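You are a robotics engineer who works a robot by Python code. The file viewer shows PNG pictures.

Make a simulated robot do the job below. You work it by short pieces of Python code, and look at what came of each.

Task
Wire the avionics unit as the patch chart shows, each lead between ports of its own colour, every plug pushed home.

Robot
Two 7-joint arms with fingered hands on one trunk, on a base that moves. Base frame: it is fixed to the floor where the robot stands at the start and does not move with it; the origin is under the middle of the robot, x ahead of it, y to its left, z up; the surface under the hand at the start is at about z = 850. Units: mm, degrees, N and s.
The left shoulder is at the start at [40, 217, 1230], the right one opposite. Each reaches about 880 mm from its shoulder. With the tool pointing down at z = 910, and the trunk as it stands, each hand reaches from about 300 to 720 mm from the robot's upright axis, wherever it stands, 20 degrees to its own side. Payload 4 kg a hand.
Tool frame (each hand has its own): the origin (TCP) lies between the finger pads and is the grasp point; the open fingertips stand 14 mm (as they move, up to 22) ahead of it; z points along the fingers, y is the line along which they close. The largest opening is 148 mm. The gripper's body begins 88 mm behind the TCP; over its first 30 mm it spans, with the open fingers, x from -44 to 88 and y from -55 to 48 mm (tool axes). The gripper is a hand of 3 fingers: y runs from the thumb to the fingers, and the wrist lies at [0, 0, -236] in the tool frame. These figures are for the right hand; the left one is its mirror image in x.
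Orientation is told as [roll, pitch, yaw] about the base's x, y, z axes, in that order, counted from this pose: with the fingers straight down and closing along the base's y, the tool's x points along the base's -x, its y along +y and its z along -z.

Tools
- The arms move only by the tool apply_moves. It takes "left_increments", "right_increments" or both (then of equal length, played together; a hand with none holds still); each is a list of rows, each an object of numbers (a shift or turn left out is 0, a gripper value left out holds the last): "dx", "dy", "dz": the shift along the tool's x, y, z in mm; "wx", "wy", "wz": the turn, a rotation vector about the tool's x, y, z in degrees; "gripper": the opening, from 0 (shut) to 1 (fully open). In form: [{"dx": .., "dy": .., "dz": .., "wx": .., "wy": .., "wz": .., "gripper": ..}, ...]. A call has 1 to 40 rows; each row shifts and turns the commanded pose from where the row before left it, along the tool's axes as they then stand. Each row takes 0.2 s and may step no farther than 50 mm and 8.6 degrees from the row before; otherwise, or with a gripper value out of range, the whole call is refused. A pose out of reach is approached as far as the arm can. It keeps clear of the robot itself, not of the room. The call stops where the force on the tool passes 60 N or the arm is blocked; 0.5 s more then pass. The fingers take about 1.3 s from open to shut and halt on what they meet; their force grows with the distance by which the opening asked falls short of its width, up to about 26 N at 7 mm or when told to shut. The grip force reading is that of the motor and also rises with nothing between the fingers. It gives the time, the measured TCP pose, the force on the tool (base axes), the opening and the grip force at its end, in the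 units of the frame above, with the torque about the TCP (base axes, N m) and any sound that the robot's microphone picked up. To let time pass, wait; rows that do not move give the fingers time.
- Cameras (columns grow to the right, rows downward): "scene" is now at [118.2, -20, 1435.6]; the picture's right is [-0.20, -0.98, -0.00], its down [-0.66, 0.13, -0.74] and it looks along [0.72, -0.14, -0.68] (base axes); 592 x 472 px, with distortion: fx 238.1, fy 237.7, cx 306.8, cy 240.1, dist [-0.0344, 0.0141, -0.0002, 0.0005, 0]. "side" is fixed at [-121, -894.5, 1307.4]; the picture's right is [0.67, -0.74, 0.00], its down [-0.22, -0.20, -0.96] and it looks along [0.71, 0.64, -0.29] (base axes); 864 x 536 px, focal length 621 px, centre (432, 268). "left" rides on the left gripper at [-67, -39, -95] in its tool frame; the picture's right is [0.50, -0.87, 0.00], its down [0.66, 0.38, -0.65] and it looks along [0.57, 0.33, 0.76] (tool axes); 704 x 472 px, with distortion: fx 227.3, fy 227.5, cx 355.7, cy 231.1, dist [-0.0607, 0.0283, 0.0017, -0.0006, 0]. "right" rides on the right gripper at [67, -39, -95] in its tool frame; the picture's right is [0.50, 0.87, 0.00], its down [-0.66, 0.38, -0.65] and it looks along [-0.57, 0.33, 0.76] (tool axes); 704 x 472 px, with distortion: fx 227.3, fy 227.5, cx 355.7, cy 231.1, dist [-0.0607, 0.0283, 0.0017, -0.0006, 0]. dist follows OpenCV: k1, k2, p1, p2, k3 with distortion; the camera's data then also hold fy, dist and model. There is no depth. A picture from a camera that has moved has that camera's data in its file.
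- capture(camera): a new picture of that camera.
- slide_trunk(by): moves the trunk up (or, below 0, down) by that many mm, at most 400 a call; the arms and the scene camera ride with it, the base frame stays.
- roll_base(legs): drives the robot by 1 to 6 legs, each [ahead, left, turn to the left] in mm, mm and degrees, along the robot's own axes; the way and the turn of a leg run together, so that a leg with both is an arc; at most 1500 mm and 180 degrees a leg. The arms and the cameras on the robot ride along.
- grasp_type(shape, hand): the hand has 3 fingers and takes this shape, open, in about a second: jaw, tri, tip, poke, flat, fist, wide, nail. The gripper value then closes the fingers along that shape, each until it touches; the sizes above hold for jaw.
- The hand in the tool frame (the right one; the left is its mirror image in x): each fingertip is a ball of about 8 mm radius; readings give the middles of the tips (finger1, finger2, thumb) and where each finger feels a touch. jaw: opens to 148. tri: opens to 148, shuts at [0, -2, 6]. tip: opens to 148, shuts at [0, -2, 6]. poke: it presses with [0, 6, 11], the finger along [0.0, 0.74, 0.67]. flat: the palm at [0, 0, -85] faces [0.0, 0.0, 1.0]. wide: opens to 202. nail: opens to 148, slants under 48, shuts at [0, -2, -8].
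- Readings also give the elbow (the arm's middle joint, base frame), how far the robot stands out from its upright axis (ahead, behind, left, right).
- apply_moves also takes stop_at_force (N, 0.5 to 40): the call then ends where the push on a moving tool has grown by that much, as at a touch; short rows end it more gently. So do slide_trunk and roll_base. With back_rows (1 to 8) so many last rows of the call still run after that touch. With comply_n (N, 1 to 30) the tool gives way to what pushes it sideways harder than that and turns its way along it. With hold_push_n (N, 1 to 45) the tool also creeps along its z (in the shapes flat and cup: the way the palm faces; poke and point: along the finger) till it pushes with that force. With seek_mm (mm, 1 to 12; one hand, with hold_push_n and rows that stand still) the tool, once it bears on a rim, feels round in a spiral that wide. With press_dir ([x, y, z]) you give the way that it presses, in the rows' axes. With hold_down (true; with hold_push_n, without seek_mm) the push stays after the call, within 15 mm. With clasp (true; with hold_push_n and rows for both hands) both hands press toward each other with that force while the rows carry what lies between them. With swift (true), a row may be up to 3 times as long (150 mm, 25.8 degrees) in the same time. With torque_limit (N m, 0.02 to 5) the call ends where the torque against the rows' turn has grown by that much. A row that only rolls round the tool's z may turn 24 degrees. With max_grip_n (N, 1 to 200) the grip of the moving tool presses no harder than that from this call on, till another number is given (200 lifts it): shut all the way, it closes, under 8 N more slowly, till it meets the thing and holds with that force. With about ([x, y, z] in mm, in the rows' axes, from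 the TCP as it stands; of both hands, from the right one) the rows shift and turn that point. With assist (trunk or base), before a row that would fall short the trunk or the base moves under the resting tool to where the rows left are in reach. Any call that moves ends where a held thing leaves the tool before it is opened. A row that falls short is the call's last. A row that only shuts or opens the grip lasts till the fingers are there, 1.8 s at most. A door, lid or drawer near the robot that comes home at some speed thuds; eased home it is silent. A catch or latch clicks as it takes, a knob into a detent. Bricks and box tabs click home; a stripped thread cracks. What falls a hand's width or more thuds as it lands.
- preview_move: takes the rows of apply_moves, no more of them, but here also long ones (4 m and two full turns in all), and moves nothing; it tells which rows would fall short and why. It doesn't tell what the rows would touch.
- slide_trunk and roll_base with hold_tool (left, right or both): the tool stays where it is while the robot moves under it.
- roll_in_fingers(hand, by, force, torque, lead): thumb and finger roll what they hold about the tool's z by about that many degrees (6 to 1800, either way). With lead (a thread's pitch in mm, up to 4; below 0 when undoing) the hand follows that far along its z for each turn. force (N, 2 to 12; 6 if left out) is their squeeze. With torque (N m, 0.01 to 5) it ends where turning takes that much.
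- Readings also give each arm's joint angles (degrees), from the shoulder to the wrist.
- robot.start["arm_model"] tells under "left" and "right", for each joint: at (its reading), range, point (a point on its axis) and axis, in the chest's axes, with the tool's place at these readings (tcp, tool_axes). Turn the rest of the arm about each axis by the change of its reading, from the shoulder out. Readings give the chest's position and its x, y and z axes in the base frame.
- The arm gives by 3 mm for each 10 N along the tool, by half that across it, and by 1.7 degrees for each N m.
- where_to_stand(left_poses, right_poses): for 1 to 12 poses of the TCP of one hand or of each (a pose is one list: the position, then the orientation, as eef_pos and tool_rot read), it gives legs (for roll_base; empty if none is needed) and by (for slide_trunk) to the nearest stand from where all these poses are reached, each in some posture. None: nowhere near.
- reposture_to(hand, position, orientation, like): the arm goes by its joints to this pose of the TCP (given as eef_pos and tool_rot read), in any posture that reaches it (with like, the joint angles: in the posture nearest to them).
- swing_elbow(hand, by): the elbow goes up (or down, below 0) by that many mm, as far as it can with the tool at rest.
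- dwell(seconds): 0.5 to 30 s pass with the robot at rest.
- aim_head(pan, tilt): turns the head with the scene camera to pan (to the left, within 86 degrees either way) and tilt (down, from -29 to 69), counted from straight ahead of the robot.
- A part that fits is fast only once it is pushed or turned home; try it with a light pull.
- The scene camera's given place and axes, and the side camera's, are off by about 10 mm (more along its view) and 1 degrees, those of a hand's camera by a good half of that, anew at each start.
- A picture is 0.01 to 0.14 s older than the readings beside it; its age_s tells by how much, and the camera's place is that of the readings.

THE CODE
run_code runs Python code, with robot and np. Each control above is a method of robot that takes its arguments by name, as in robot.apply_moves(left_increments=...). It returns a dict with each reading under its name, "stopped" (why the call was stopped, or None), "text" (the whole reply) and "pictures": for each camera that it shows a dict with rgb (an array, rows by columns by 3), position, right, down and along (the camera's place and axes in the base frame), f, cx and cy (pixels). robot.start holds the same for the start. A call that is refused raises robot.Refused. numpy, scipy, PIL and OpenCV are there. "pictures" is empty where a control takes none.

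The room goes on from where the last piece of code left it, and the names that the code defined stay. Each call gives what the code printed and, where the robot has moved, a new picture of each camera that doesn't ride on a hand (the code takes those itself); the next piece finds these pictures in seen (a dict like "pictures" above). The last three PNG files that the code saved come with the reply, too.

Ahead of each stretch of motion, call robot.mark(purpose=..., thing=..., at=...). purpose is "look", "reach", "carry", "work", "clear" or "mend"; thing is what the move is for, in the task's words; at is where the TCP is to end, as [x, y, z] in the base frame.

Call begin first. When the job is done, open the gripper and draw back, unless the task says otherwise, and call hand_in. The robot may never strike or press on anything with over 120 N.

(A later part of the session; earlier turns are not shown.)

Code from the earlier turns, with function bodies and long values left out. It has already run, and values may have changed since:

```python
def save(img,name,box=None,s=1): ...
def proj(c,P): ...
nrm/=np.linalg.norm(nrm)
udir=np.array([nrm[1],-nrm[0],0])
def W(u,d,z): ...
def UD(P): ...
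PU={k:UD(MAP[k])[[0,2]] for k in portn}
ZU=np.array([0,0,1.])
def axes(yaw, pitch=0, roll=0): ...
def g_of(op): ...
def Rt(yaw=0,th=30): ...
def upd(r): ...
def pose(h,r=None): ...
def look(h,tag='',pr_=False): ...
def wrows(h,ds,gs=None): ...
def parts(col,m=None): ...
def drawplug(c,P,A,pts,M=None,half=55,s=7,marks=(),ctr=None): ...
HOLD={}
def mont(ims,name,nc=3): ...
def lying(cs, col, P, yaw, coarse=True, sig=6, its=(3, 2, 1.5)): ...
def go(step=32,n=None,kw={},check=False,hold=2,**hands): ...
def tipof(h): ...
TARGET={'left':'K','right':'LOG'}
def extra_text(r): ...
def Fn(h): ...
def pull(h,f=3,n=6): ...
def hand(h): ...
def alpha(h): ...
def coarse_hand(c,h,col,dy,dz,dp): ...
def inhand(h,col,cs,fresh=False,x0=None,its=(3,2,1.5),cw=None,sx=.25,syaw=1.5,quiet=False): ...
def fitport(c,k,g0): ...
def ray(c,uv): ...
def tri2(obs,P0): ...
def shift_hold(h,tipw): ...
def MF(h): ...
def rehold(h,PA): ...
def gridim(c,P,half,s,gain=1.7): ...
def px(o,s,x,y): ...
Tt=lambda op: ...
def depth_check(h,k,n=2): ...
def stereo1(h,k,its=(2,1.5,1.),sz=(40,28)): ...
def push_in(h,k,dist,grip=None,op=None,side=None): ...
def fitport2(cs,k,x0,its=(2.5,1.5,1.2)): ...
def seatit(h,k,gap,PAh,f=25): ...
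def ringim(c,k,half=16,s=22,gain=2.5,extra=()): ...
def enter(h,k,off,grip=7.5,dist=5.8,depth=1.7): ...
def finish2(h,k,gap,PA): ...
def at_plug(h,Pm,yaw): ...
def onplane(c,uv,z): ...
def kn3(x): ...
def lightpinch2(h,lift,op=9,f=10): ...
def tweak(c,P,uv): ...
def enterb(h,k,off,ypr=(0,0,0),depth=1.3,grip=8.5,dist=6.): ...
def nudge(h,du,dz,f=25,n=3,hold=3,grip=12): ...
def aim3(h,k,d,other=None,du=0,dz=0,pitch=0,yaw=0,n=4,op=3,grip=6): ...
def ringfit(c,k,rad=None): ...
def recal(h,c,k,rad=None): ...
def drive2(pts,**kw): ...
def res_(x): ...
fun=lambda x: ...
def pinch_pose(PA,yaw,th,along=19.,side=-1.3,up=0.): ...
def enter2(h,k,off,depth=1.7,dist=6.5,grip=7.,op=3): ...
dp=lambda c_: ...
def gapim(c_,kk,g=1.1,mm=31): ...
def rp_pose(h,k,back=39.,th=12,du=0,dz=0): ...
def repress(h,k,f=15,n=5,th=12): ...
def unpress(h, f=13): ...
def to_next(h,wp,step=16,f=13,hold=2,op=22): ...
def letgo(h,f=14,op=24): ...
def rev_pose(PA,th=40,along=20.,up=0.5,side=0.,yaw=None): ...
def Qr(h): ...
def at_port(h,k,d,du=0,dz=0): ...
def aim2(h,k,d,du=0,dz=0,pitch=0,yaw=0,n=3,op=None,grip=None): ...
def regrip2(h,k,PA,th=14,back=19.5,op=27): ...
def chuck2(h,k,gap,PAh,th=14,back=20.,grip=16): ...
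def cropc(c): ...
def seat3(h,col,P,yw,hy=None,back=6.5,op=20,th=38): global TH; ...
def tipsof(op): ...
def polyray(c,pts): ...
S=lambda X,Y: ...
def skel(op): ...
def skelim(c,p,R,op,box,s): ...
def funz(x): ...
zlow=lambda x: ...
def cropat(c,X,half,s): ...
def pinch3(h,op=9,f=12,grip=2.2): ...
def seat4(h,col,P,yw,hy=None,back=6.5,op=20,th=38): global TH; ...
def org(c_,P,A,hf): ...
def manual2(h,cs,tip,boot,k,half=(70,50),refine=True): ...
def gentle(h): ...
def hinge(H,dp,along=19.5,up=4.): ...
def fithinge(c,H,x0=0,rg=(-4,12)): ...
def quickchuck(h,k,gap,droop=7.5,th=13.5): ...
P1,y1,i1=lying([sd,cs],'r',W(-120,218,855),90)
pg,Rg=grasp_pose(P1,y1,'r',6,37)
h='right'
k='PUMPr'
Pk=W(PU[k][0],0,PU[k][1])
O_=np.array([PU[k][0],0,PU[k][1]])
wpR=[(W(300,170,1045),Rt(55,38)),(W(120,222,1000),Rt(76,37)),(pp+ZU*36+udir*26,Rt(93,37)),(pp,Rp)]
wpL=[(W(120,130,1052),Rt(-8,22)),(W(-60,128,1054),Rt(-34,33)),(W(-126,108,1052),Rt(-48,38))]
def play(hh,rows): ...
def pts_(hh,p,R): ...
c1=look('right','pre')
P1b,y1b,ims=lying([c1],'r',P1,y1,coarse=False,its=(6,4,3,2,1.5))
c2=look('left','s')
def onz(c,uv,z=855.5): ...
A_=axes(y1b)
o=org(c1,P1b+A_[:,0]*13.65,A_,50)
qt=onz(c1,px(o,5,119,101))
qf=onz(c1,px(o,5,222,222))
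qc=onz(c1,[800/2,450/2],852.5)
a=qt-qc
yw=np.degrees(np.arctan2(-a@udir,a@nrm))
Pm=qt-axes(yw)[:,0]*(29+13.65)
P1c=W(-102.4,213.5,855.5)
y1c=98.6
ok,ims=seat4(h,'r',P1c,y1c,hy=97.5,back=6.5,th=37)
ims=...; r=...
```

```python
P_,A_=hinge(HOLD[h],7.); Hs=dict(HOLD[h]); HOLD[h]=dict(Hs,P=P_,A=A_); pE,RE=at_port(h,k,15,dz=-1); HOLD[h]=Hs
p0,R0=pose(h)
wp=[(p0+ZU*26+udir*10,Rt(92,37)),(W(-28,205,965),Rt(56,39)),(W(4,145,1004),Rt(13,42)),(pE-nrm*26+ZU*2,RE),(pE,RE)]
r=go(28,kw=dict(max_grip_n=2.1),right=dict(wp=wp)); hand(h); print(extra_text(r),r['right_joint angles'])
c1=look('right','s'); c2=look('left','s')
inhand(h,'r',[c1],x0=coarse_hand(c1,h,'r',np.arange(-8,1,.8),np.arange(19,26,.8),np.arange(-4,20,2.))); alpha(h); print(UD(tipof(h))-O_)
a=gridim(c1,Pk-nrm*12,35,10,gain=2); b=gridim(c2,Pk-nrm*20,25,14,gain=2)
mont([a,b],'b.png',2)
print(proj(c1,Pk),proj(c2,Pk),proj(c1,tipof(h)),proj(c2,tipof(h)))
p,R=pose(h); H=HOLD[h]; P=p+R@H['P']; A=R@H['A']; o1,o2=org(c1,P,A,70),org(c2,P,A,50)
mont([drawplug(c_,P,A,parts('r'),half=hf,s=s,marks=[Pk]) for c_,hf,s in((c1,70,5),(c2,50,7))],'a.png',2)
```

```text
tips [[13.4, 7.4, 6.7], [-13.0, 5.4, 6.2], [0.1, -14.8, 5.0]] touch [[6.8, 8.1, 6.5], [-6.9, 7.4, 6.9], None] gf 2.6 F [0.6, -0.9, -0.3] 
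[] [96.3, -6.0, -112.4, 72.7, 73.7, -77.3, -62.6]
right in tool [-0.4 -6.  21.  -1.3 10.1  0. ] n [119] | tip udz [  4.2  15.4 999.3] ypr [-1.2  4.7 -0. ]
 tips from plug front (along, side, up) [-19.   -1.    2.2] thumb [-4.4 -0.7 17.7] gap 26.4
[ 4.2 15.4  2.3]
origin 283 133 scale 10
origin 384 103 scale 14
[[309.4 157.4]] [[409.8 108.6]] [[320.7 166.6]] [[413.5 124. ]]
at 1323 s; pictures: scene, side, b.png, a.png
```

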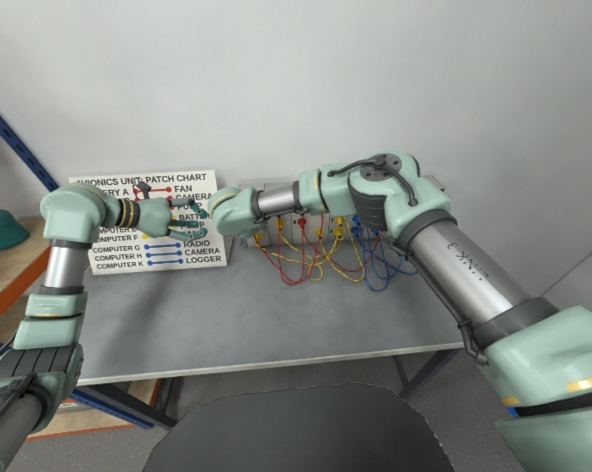

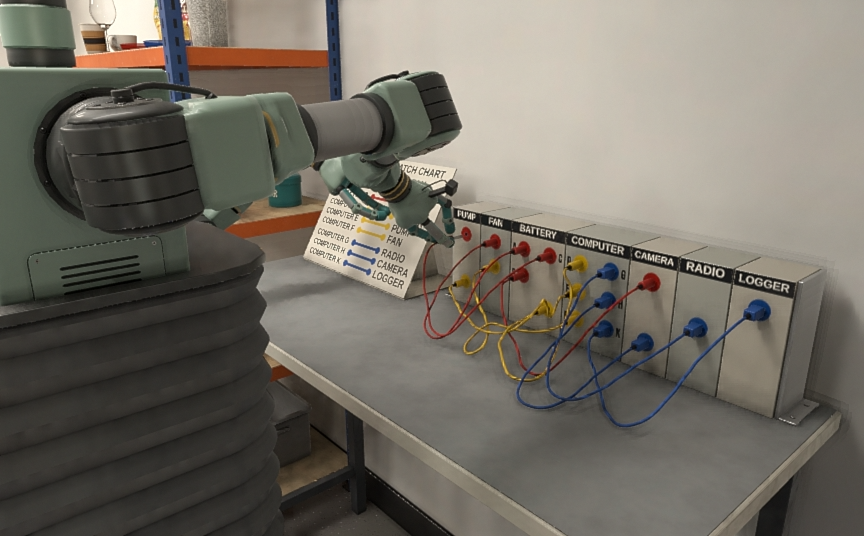

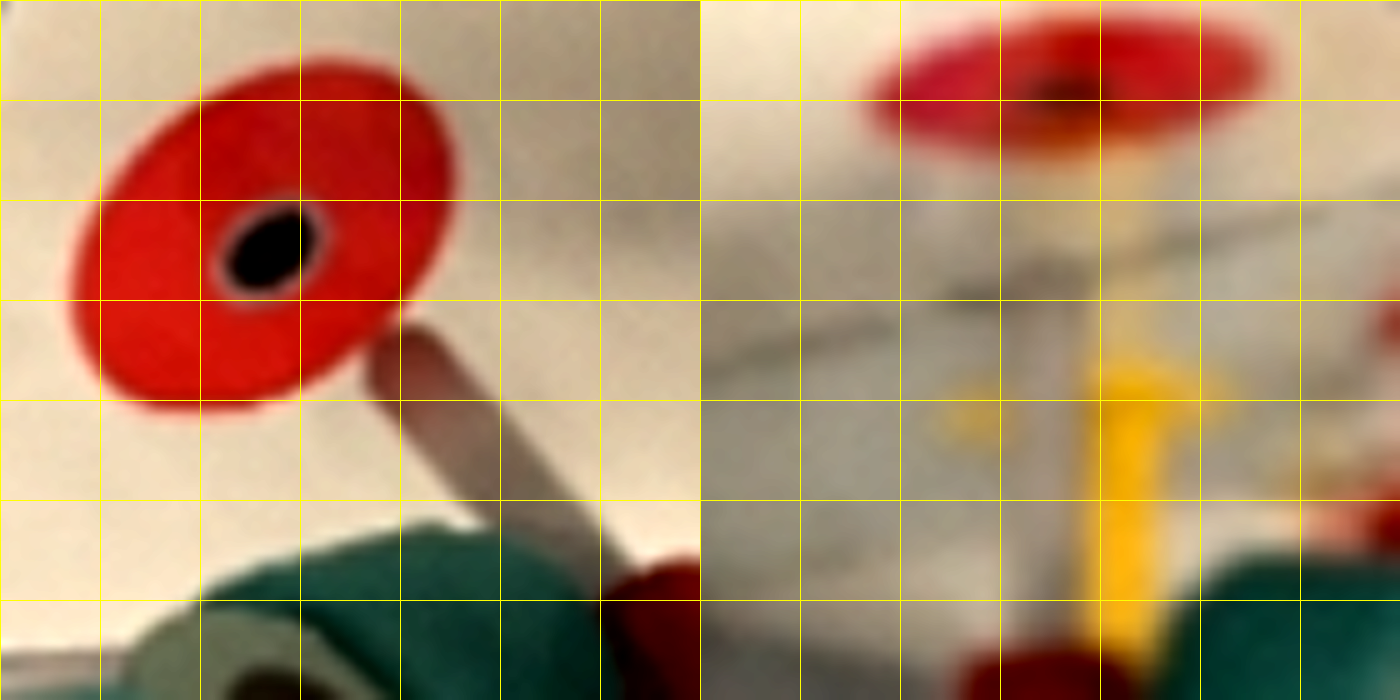

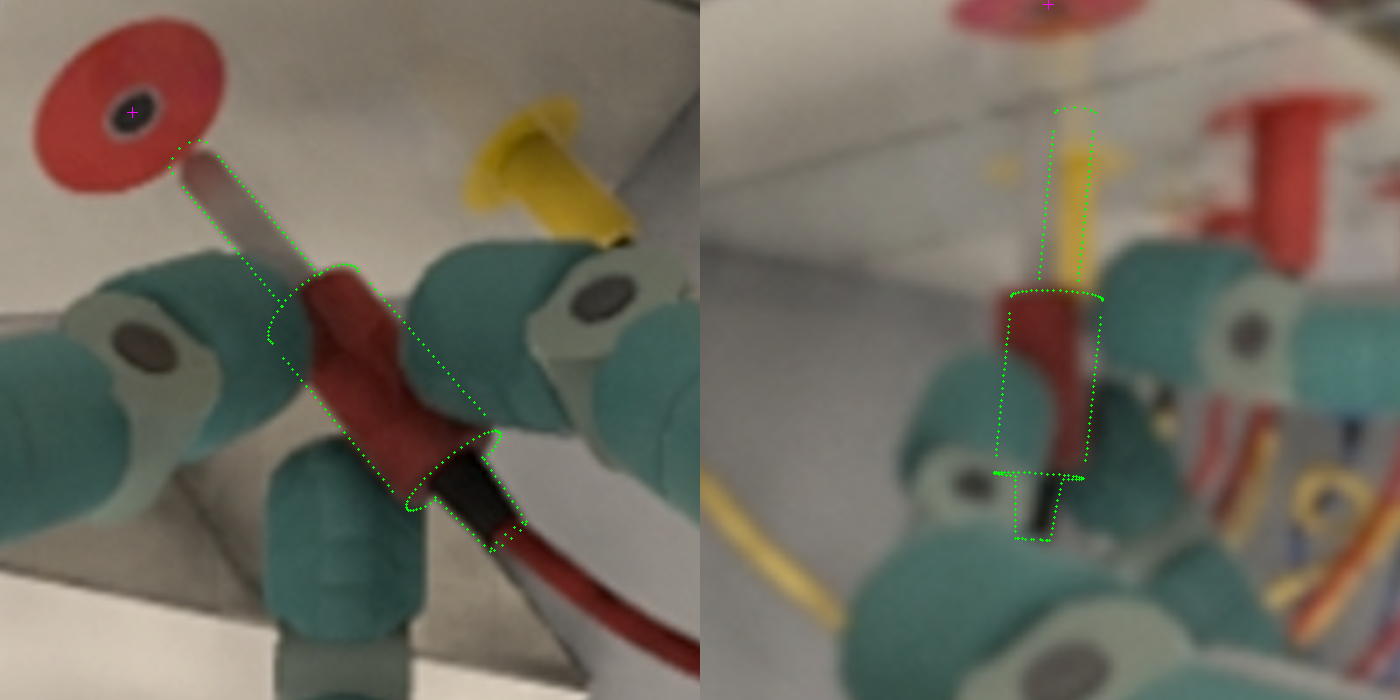

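```python
c1t=tweak(c1,Pk,px((283,133),10,271,250)); c2t=tweak(c2,Pk,px((384,103),14,370,97))
manual2(h,[c1t,c2t],[px((283,133),10,381,336),px((384,103),14,356,260)],[px(o1,5,508,536),px(o2,7,333,540)],k,refine=False)
shift_hold(h,tipof(h)-pose(h)[1]@HOLD[h]['A'][:,0]*1.3)
H0=dict(HOLD[h])
robot.mark(purpose='work',thing='red plug into PUMP',at=list(at_port(h,k,-27)[0]))
P_,A_=hinge(H0,1.); HOLD[h]=dict(H0,P=P_,A=A_)
aim2(h,k,7.,dz=0,pitch=2.,n=2)
c1=look('right','s'); c2=look('left','s'); c2=tweak(c2,Pk,px((384,103),14,370,97))
x,P_,A_,im=fithinge(c1,H0); HOLD[h]=dict(H0,P=P_,A=A_); print('hinge',x,UD(tipof(h))-O_)
p,R=pose(h)
mont([im,drawplug(c2,p+R@P_,R@A_,parts('r'),half=50,s=7,marks=[Pk]),gridim(c1,Pk-nrm*8,25,14,gain=2),gridim(c2,Pk-nrm*14,25,14,gain=2.5)],'b.png',2)
```

```text
len 68.1 pitch 1.3 yaw 0.7 [ 0.1  0.1  0.1 -0.1] [-0.1 -0.1 -0.1  0.3] tip [ 1.5 11.1 -1.9]
 tips from plug front (along, side, up) [-23.3  -2.1   3.8] thumb [-9.7 -2.2 20.1] gap 26.4
tip-target [ 1.5 11.1 -1.9]
 tips [[13.4, 7.4, 6.7], [-13.0, 5.4, 6.2], [0.1, -14.8, 5.0]] touch [[7.5, 7.7, 6.2], [-7.3, 6.5, 7.4], None] gf 2.4 F [-0.7, 0.3, -0.4] 
hinge [ 0.4 -0.3  1.2 -0.6] [-1.7  7.9 -0.9]
origin 297 141 scale 14
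origin 384 98 scale 14
at 1327 s; pictures: scene, side, a.png, b.png
```

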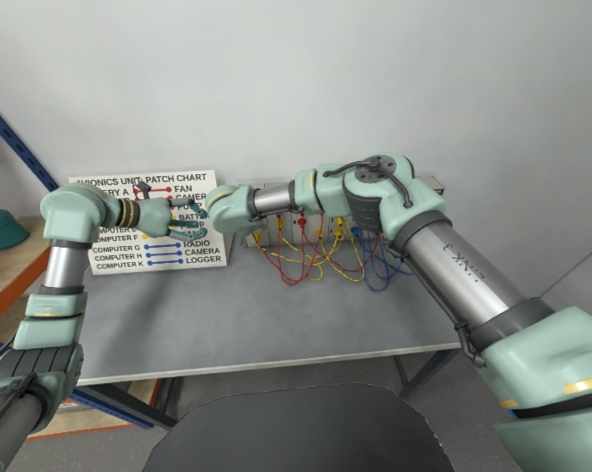

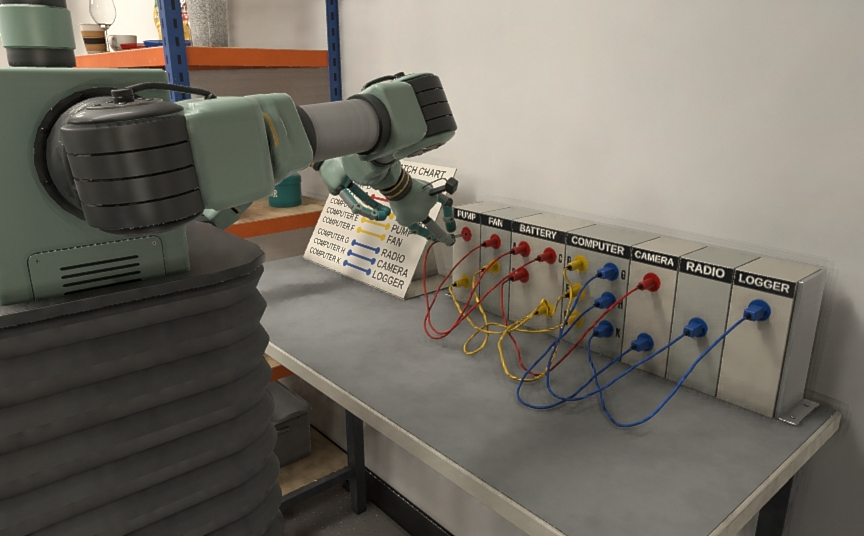

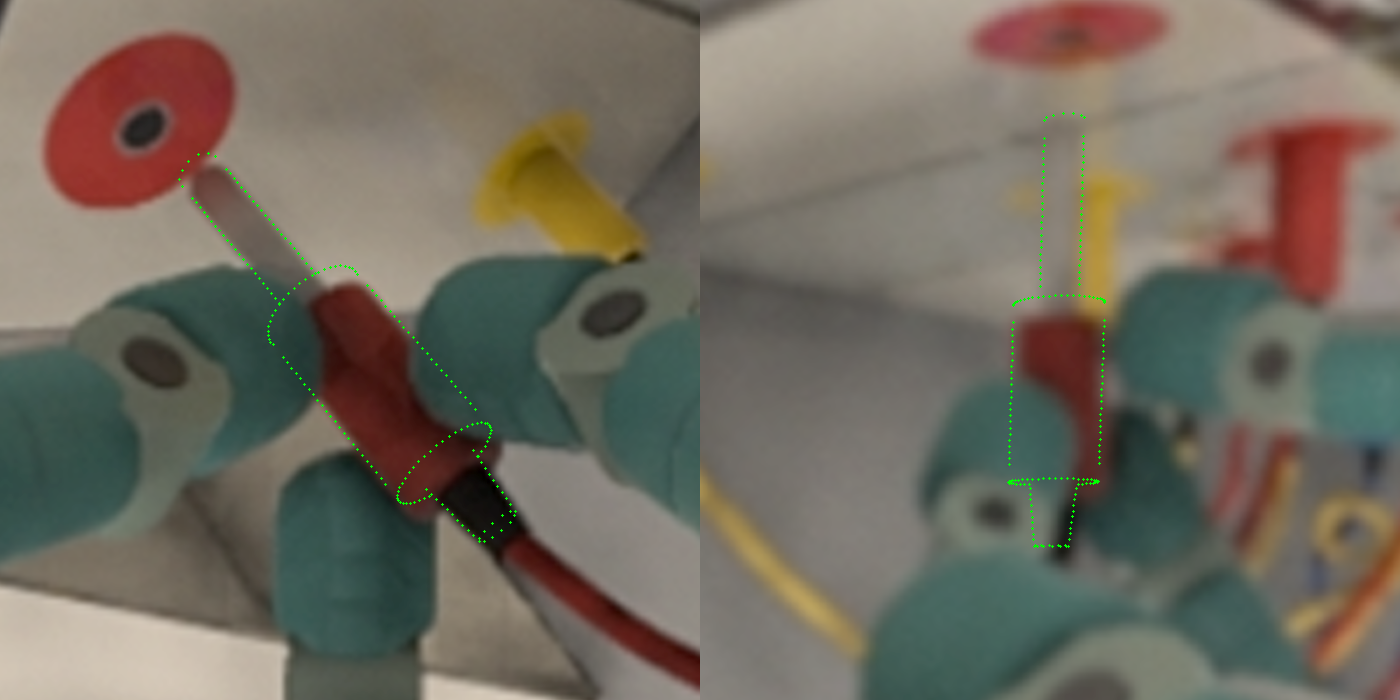

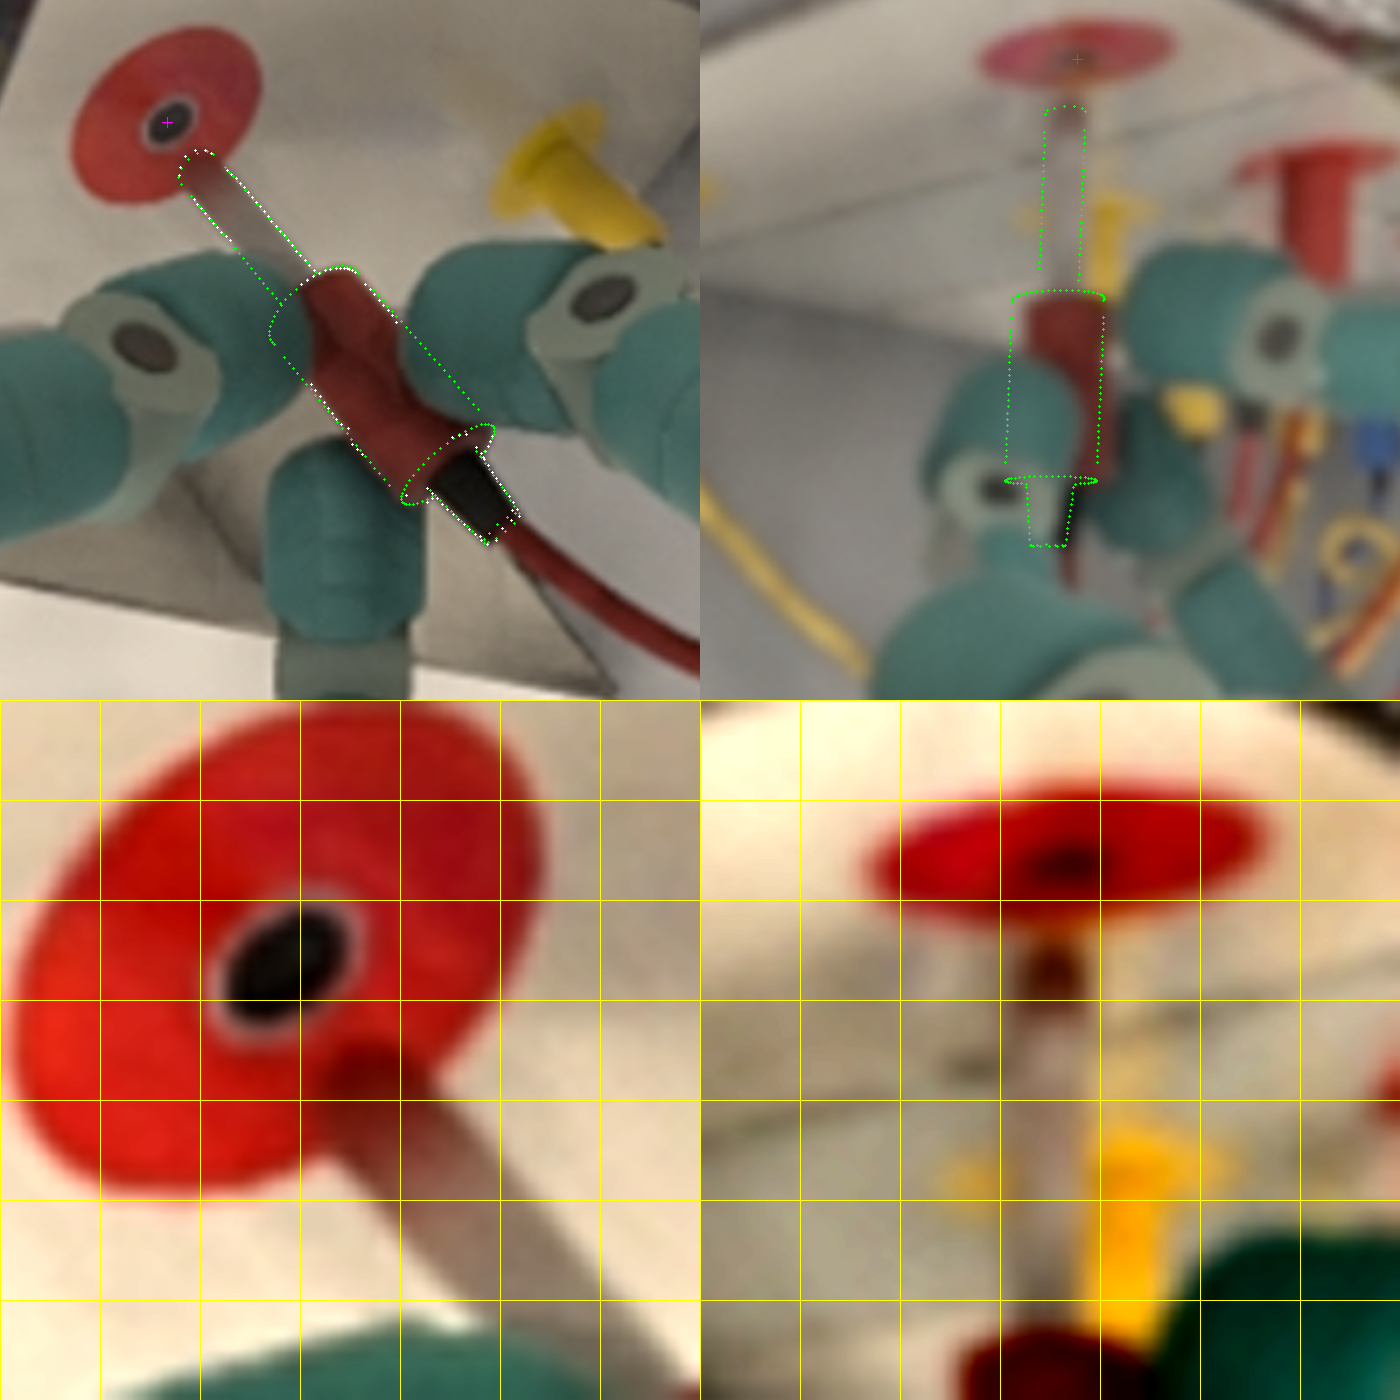

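```python
c1t=tweak(c1,Pk,px((297,141),14,287,266))
q,e=tri2([(c1t,px((297,141),14,335,356)),(c2,px((384,98),14,350,237))],tipof(h)); off=UD(q)-O_; print(off,e)
v=-udir*np.clip(off[0],-1.5,1.5)-ZU*np.clip(off[2]+.2,-1.5,1.5); a=np.clip(off[1],4,8)+10.
r=upd(robot.apply_moves(right_increments=wrows(h,[v+nrm*a*.13]+[nrm*a*f_ for f_ in (.17,.16,.16,.15,.13,.1)]+[0*ZU,0*ZU]))); print(MF(h)); hand(h)
c1=look('right','s'); c2=look('left','s'); c2=tweak(c2,Pk,px((384,103),14,370,97))
x,PA,im=fitport(c1,k,20); x2,PA_2,im2=fitport(c2,k,20); mont([im,im2],'a.png',2)
```

```text
[-1.5  5.1 -0.5] [ 0.1  0.1  0.1 -0.2]
[ 0.3  0.4 -0.4]
 tips [[13.4, 7.4, 6.7], [-13.0, 5.4, 6.2], [0.1, -14.8, 5.0]] touch [[7.1, 7.6, 5.4], [-7.1, 6.7, 7.1], None] gf 2.6 F [-0.5, 0.0, 0.7] 
in port PUMPr gap,yaw,pitch,du,dz [19.5 -1.9  6.6  0.4 -0.2] n 115
in port PUMPr gap,yaw,pitch,du,dz [20.9  0.2  0.3  0.1  0.2] n 60
at 1334 s; pictures: scene, side, a.png
```

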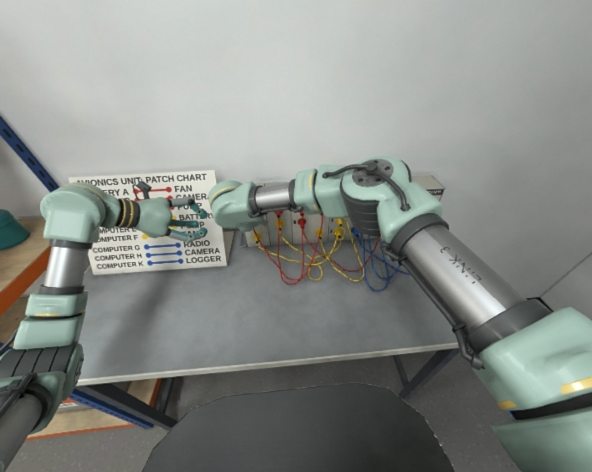

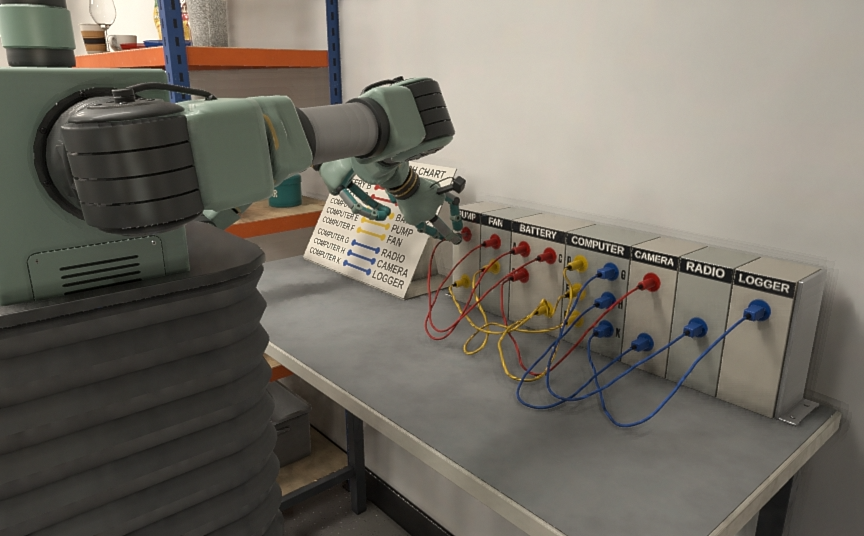

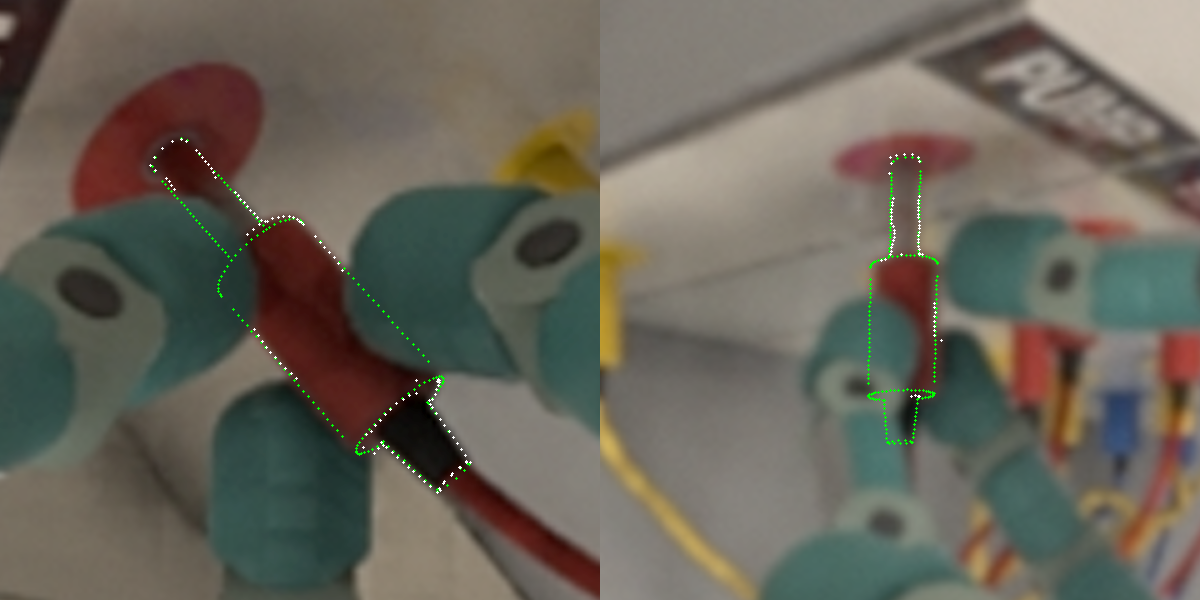

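```python
r=upd(robot.apply_moves(right_increments=wrows(h,[nrm*1.3,nrm*1.2,0*ZU]))); print(MF(h)); hand(h)
quickchuck(h,k,19,droop=6.5)
c1=look('right','s'); c2=look('left','s'); c2=tweak(c2,Pk,px((384,103),14,370,97))
x,PA,im=fitport(c1,k,20); x2,PA_2,im2=fitport(c2,k,20); mont([im,im2],'a.png',2)
```

```text
[-0.3  1.1  0. ]
 tips [[12.5, 8.1, 4.4], [-13.0, 5.4, 6.2], [0.1, -14.8, 5.0]] touch [[7.2, 7.7, 6.7], [-5.8, 6.5, 6.2], None] gf 2.1 F [-1.1, 0.4, 0.0] 
 tips [[8.3, 5.1, 5.6], [-7.4, 4.8, 5.8], [-0.4, -17.1, 6.2]] touch [[5.5, 1.6, 3.8], [-3.6, 0.9, 4.9], [0.1, -13.3, 7.3]] gf 9.9 F [-1.6, 0.7, 0.5] 
[-0.5  1.7  0.5] []
in port PUMPr gap,yaw,pitch,du,dz [20.3 -1.1 -2.7 -0.3  0.4] n 72
in port PUMPr gap,yaw,pitch,du,dz [19.9  1.8 -0.9 -0.1 -0. ] n 107
at 1341 s; pictures: scene, side, a.png
```

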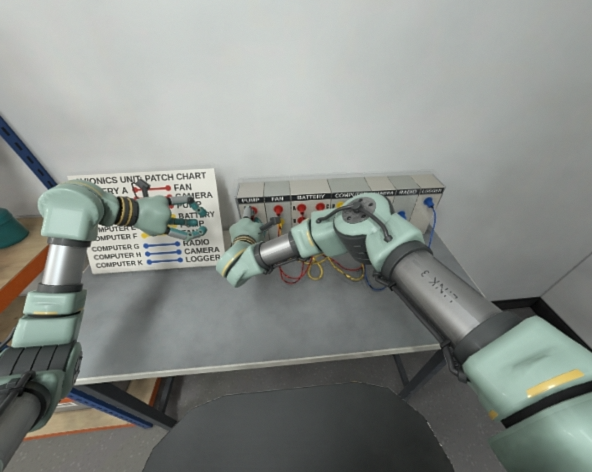

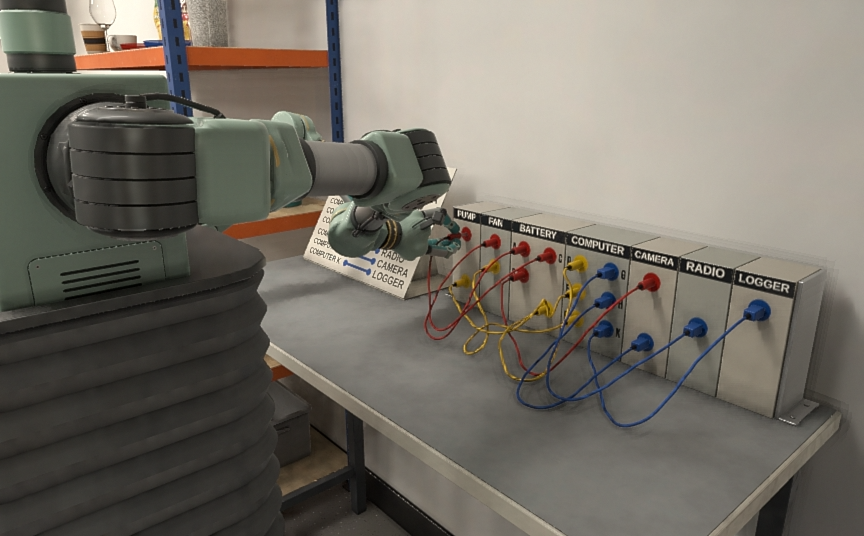

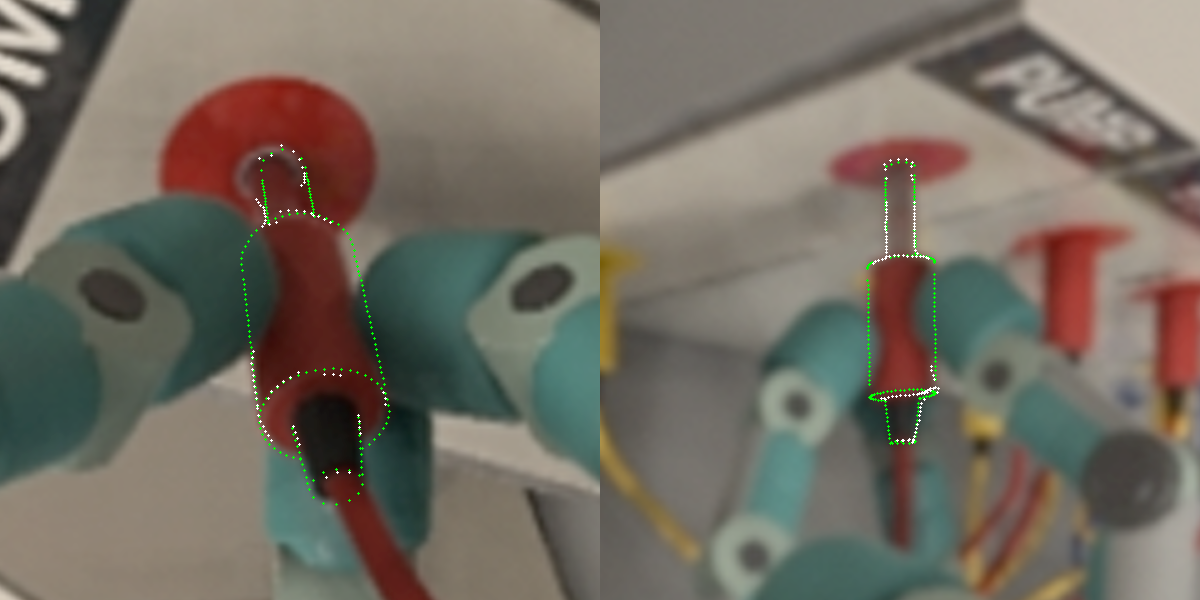

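```python
p,R=pose(h); PA0=(Pk-nrm*20,axes(0)); HOLD[h]=dict(col='r',P=R.T@(PA0[0]+ZU*.7-p),A=R.T@PA0[1])
r=upd(robot.apply_moves(right_increments=wrows(h,[-ZU*.5+nrm*1.5,nrm*2.5,nrm*2.5,0*ZU,0*ZU]),max_grip_n=22)); print(MF(h)); hand(h)
F=MF(h); sn=False
if F[1]<16 and abs(F[0])<5 and abs(F[2])<6:
    sn=nudge(h,np.clip(F[0]*.3,-1,1)+.5,np.clip(F[2]*.4,-2,1.5)+.4,f=26,n=4,hold=8,grip=26); print(sn)
c1=look('right','s'); c2=look('left','s'); c2=tweak(c2,Pk,px((384,103),14,370,97))
mont([gapim(c1,k,mm=40),gapim(c2,k,mm=40)],'a.png',2)
```

```text
[-0.4  4.8  1.2]
 tips [[7.3, 4.9, 5.4], [-5.8, 5.3, 4.9], [0.2, -17.1, 5.0]] touch [[4.1, 1.0, 4.2], [-3.7, 1.0, 4.2], [0.2, -13.8, 5.7]] gf 22.2 F [-4.5, 0.9, 1.4] 
nudge F [ 4.  24.7  2.6] tip d -32.4 ['heard: snap']
 tips [[5.2, 8.2, 3.9], [-3.1, 6.7, 5.3], [0.1, -13.5, 3.3]] touch [[1.5, 4.2, 3.7], [-1.3, 5.1, 4.6], [0.4, -9.3, 4.2]] gf 26.4 F [-25.0, -1.0, 2.6] snap
True
at 1344 s; pictures: scene, side, a.png
```

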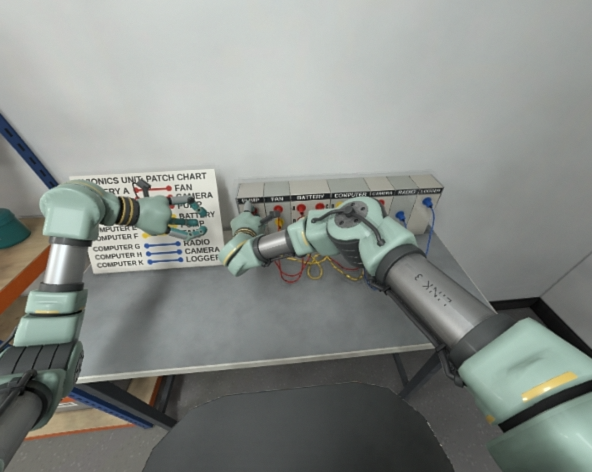

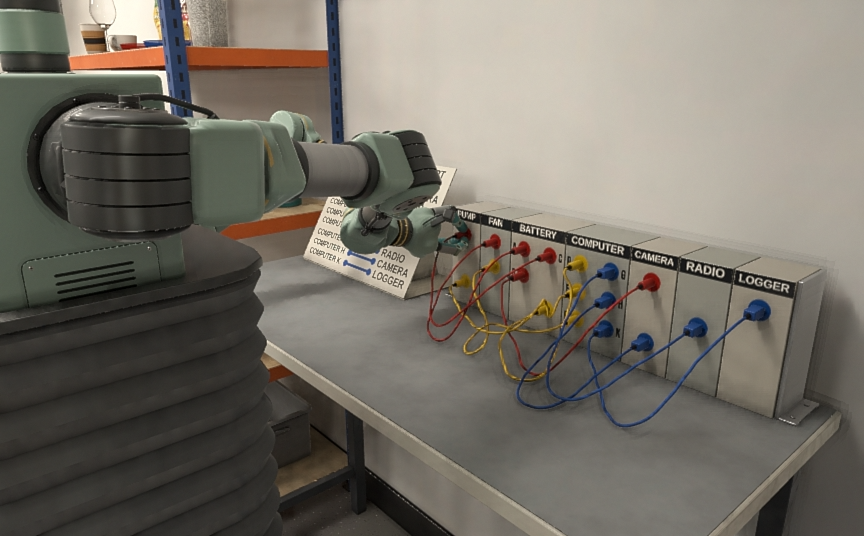

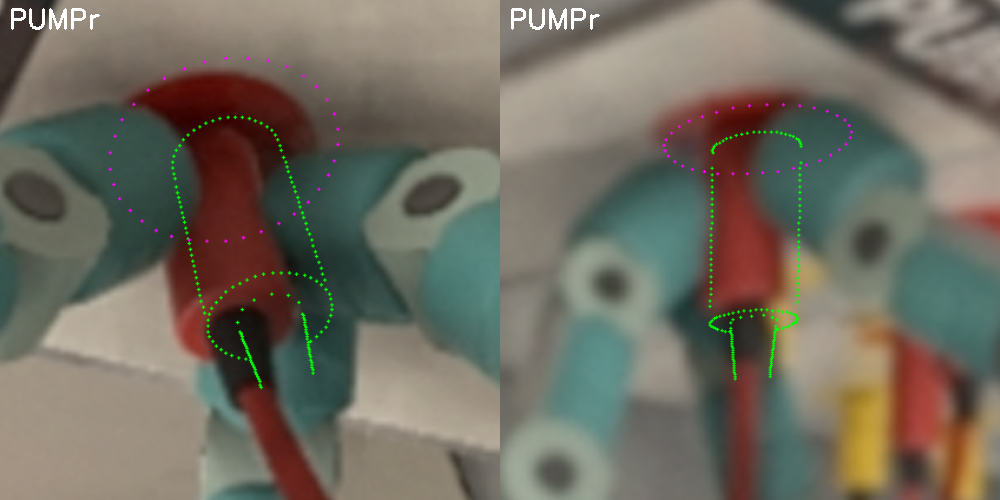

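```python
h='right'
import inspect
print(pose('right'), pose('left'))
```

```text
(array([ 816.6, -129.4,  998.1]), array([[-0.1, -0.2,  1. ],
       [-1. ,  0. , -0.1],
       [-0. , -1. , -0.2]])) (array([ 739.9,    5.5, 1052.7]), array([[-0.8, -0.3,  0.5],
       [-0.6,  0.5, -0.6],
       [-0. , -0.8, -0.6]]))
at 1344 s; pictures: none, as the robot has not moved
```

```python
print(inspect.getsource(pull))
robot.mark(purpose='work',thing='red plug in PUMP port: light pull to check',at=[float(v) for v in pose(h)[0]])
ok=gentle(h); print(ok)
print(hand(h) if callable(hand) else hand)
```

```text
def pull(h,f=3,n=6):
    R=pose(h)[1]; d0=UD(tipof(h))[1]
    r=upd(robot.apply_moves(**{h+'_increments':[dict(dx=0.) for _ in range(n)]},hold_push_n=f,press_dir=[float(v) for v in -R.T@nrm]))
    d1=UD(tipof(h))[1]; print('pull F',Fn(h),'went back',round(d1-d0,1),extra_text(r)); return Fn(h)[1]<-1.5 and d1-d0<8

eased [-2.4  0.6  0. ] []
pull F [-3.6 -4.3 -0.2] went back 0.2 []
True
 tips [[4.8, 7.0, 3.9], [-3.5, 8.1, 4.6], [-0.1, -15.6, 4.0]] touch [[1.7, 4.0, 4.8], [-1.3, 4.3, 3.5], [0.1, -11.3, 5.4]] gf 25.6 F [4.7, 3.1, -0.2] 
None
at 1347 s; pictures: scene, side
```

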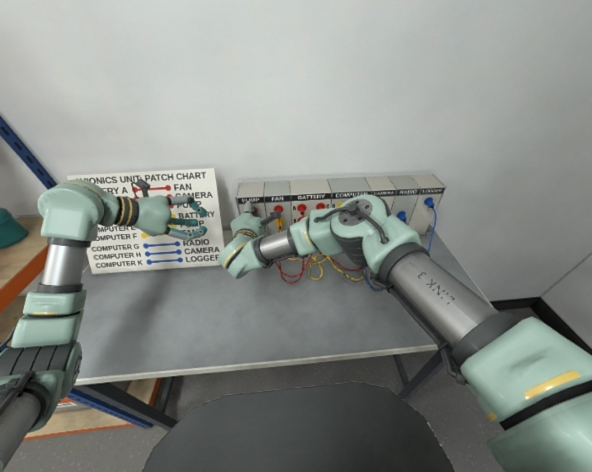

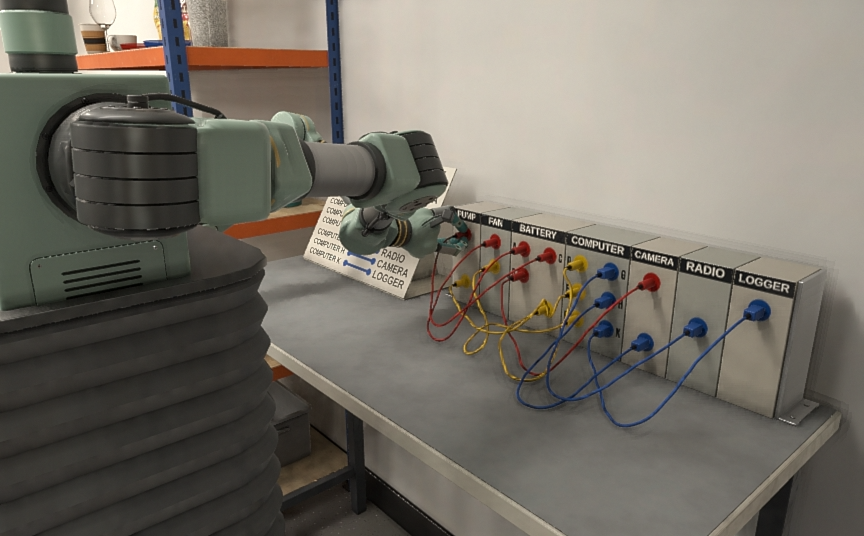

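```python
p0=pose(h)[0]
ds=[nrm*1.4,0*ZU,ZU*7-nrm*5,ZU*11-nrm*14,ZU*12-nrm*20,ZU*10-nrm*20,ZU*5-nrm*11,0*ZU]
robot.mark(purpose='clear',thing='red plug in PUMP port',at=[float(v) for v in p0+sum(ds)])
r=upd(robot.apply_moves(right_increments=wrows(h,ds,[None,g_of(30)]+[None]*6),max_grip_n=16))
print(r['stopped'],extra_text(r),Fn(h))
print(UD(pose('right')[0]),UD(pose('left')[0]))
print(PU)
```

```text
None [] [-0.1 -0.3 -0.1]
[   1.    91.4 1043.6] [-127.6  108.3 1050.3]
{'PUMPr': array([  0., 997.]), 'FANr': array([ 79.6, 997. ]), 'A': array([152., 997.]), 'B': array([152. , 947.1]), 'C': array([211.6, 997. ]), 'CAMr': array([408.6, 997. ]), 'PUMPy': array([  0. , 897.2]), 'FANy': array([ 79.6, 947.1]), 'BATy': array([211.6, 897.2]), 'D': array([276.9, 997. ]), 'E': array([276.9, 947.1]), 'F': array([276.9, 897.2]), 'G': array([336.2, 997. ]), 'H': array([336.2, 947.1]), 'K': array([336.2, 897.2]), 'CAMb': array([408.6, 897.2]), 'RAD': array([488.2, 947.1]), 'LOG': array([567.8, 997. ])}
at 1351 s; pictures: scene, side
```

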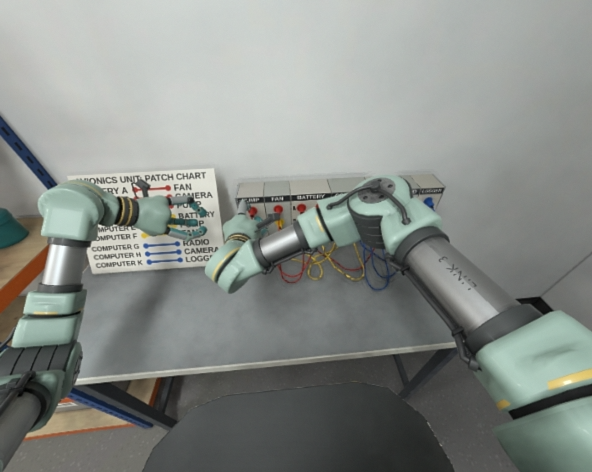

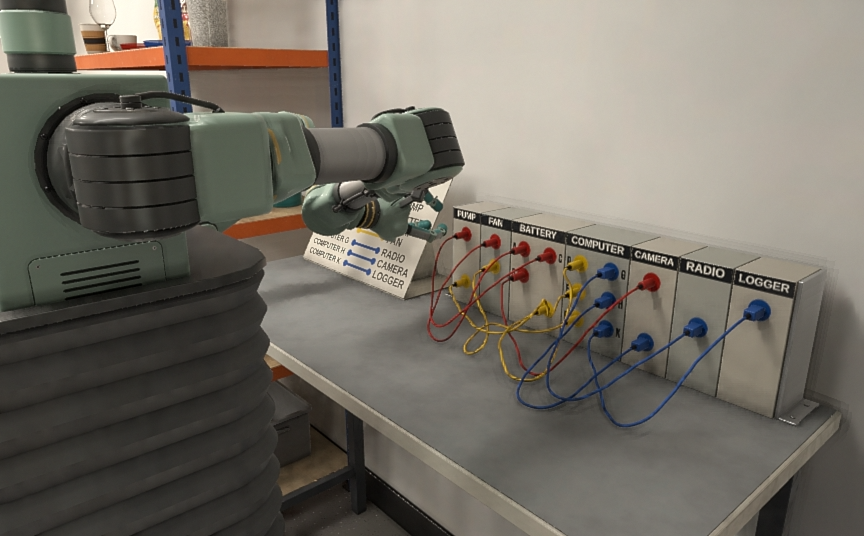

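```python
cl=look('left'); cr=look('right')
mont([gapim(cl,k) for k in ['PUMPr','PUMPy','FANr','FANy','A','B']],'a.png')
mont([gapim(cr,k) for k in ['PUMPr','PUMPy','FANr','FANy','A','B']],'b.png')
mont([cl['rgb'],cr['rgb']],'c.png',2)
```

```text
at 1351 s; pictures: a.png, b.png, c.png
```

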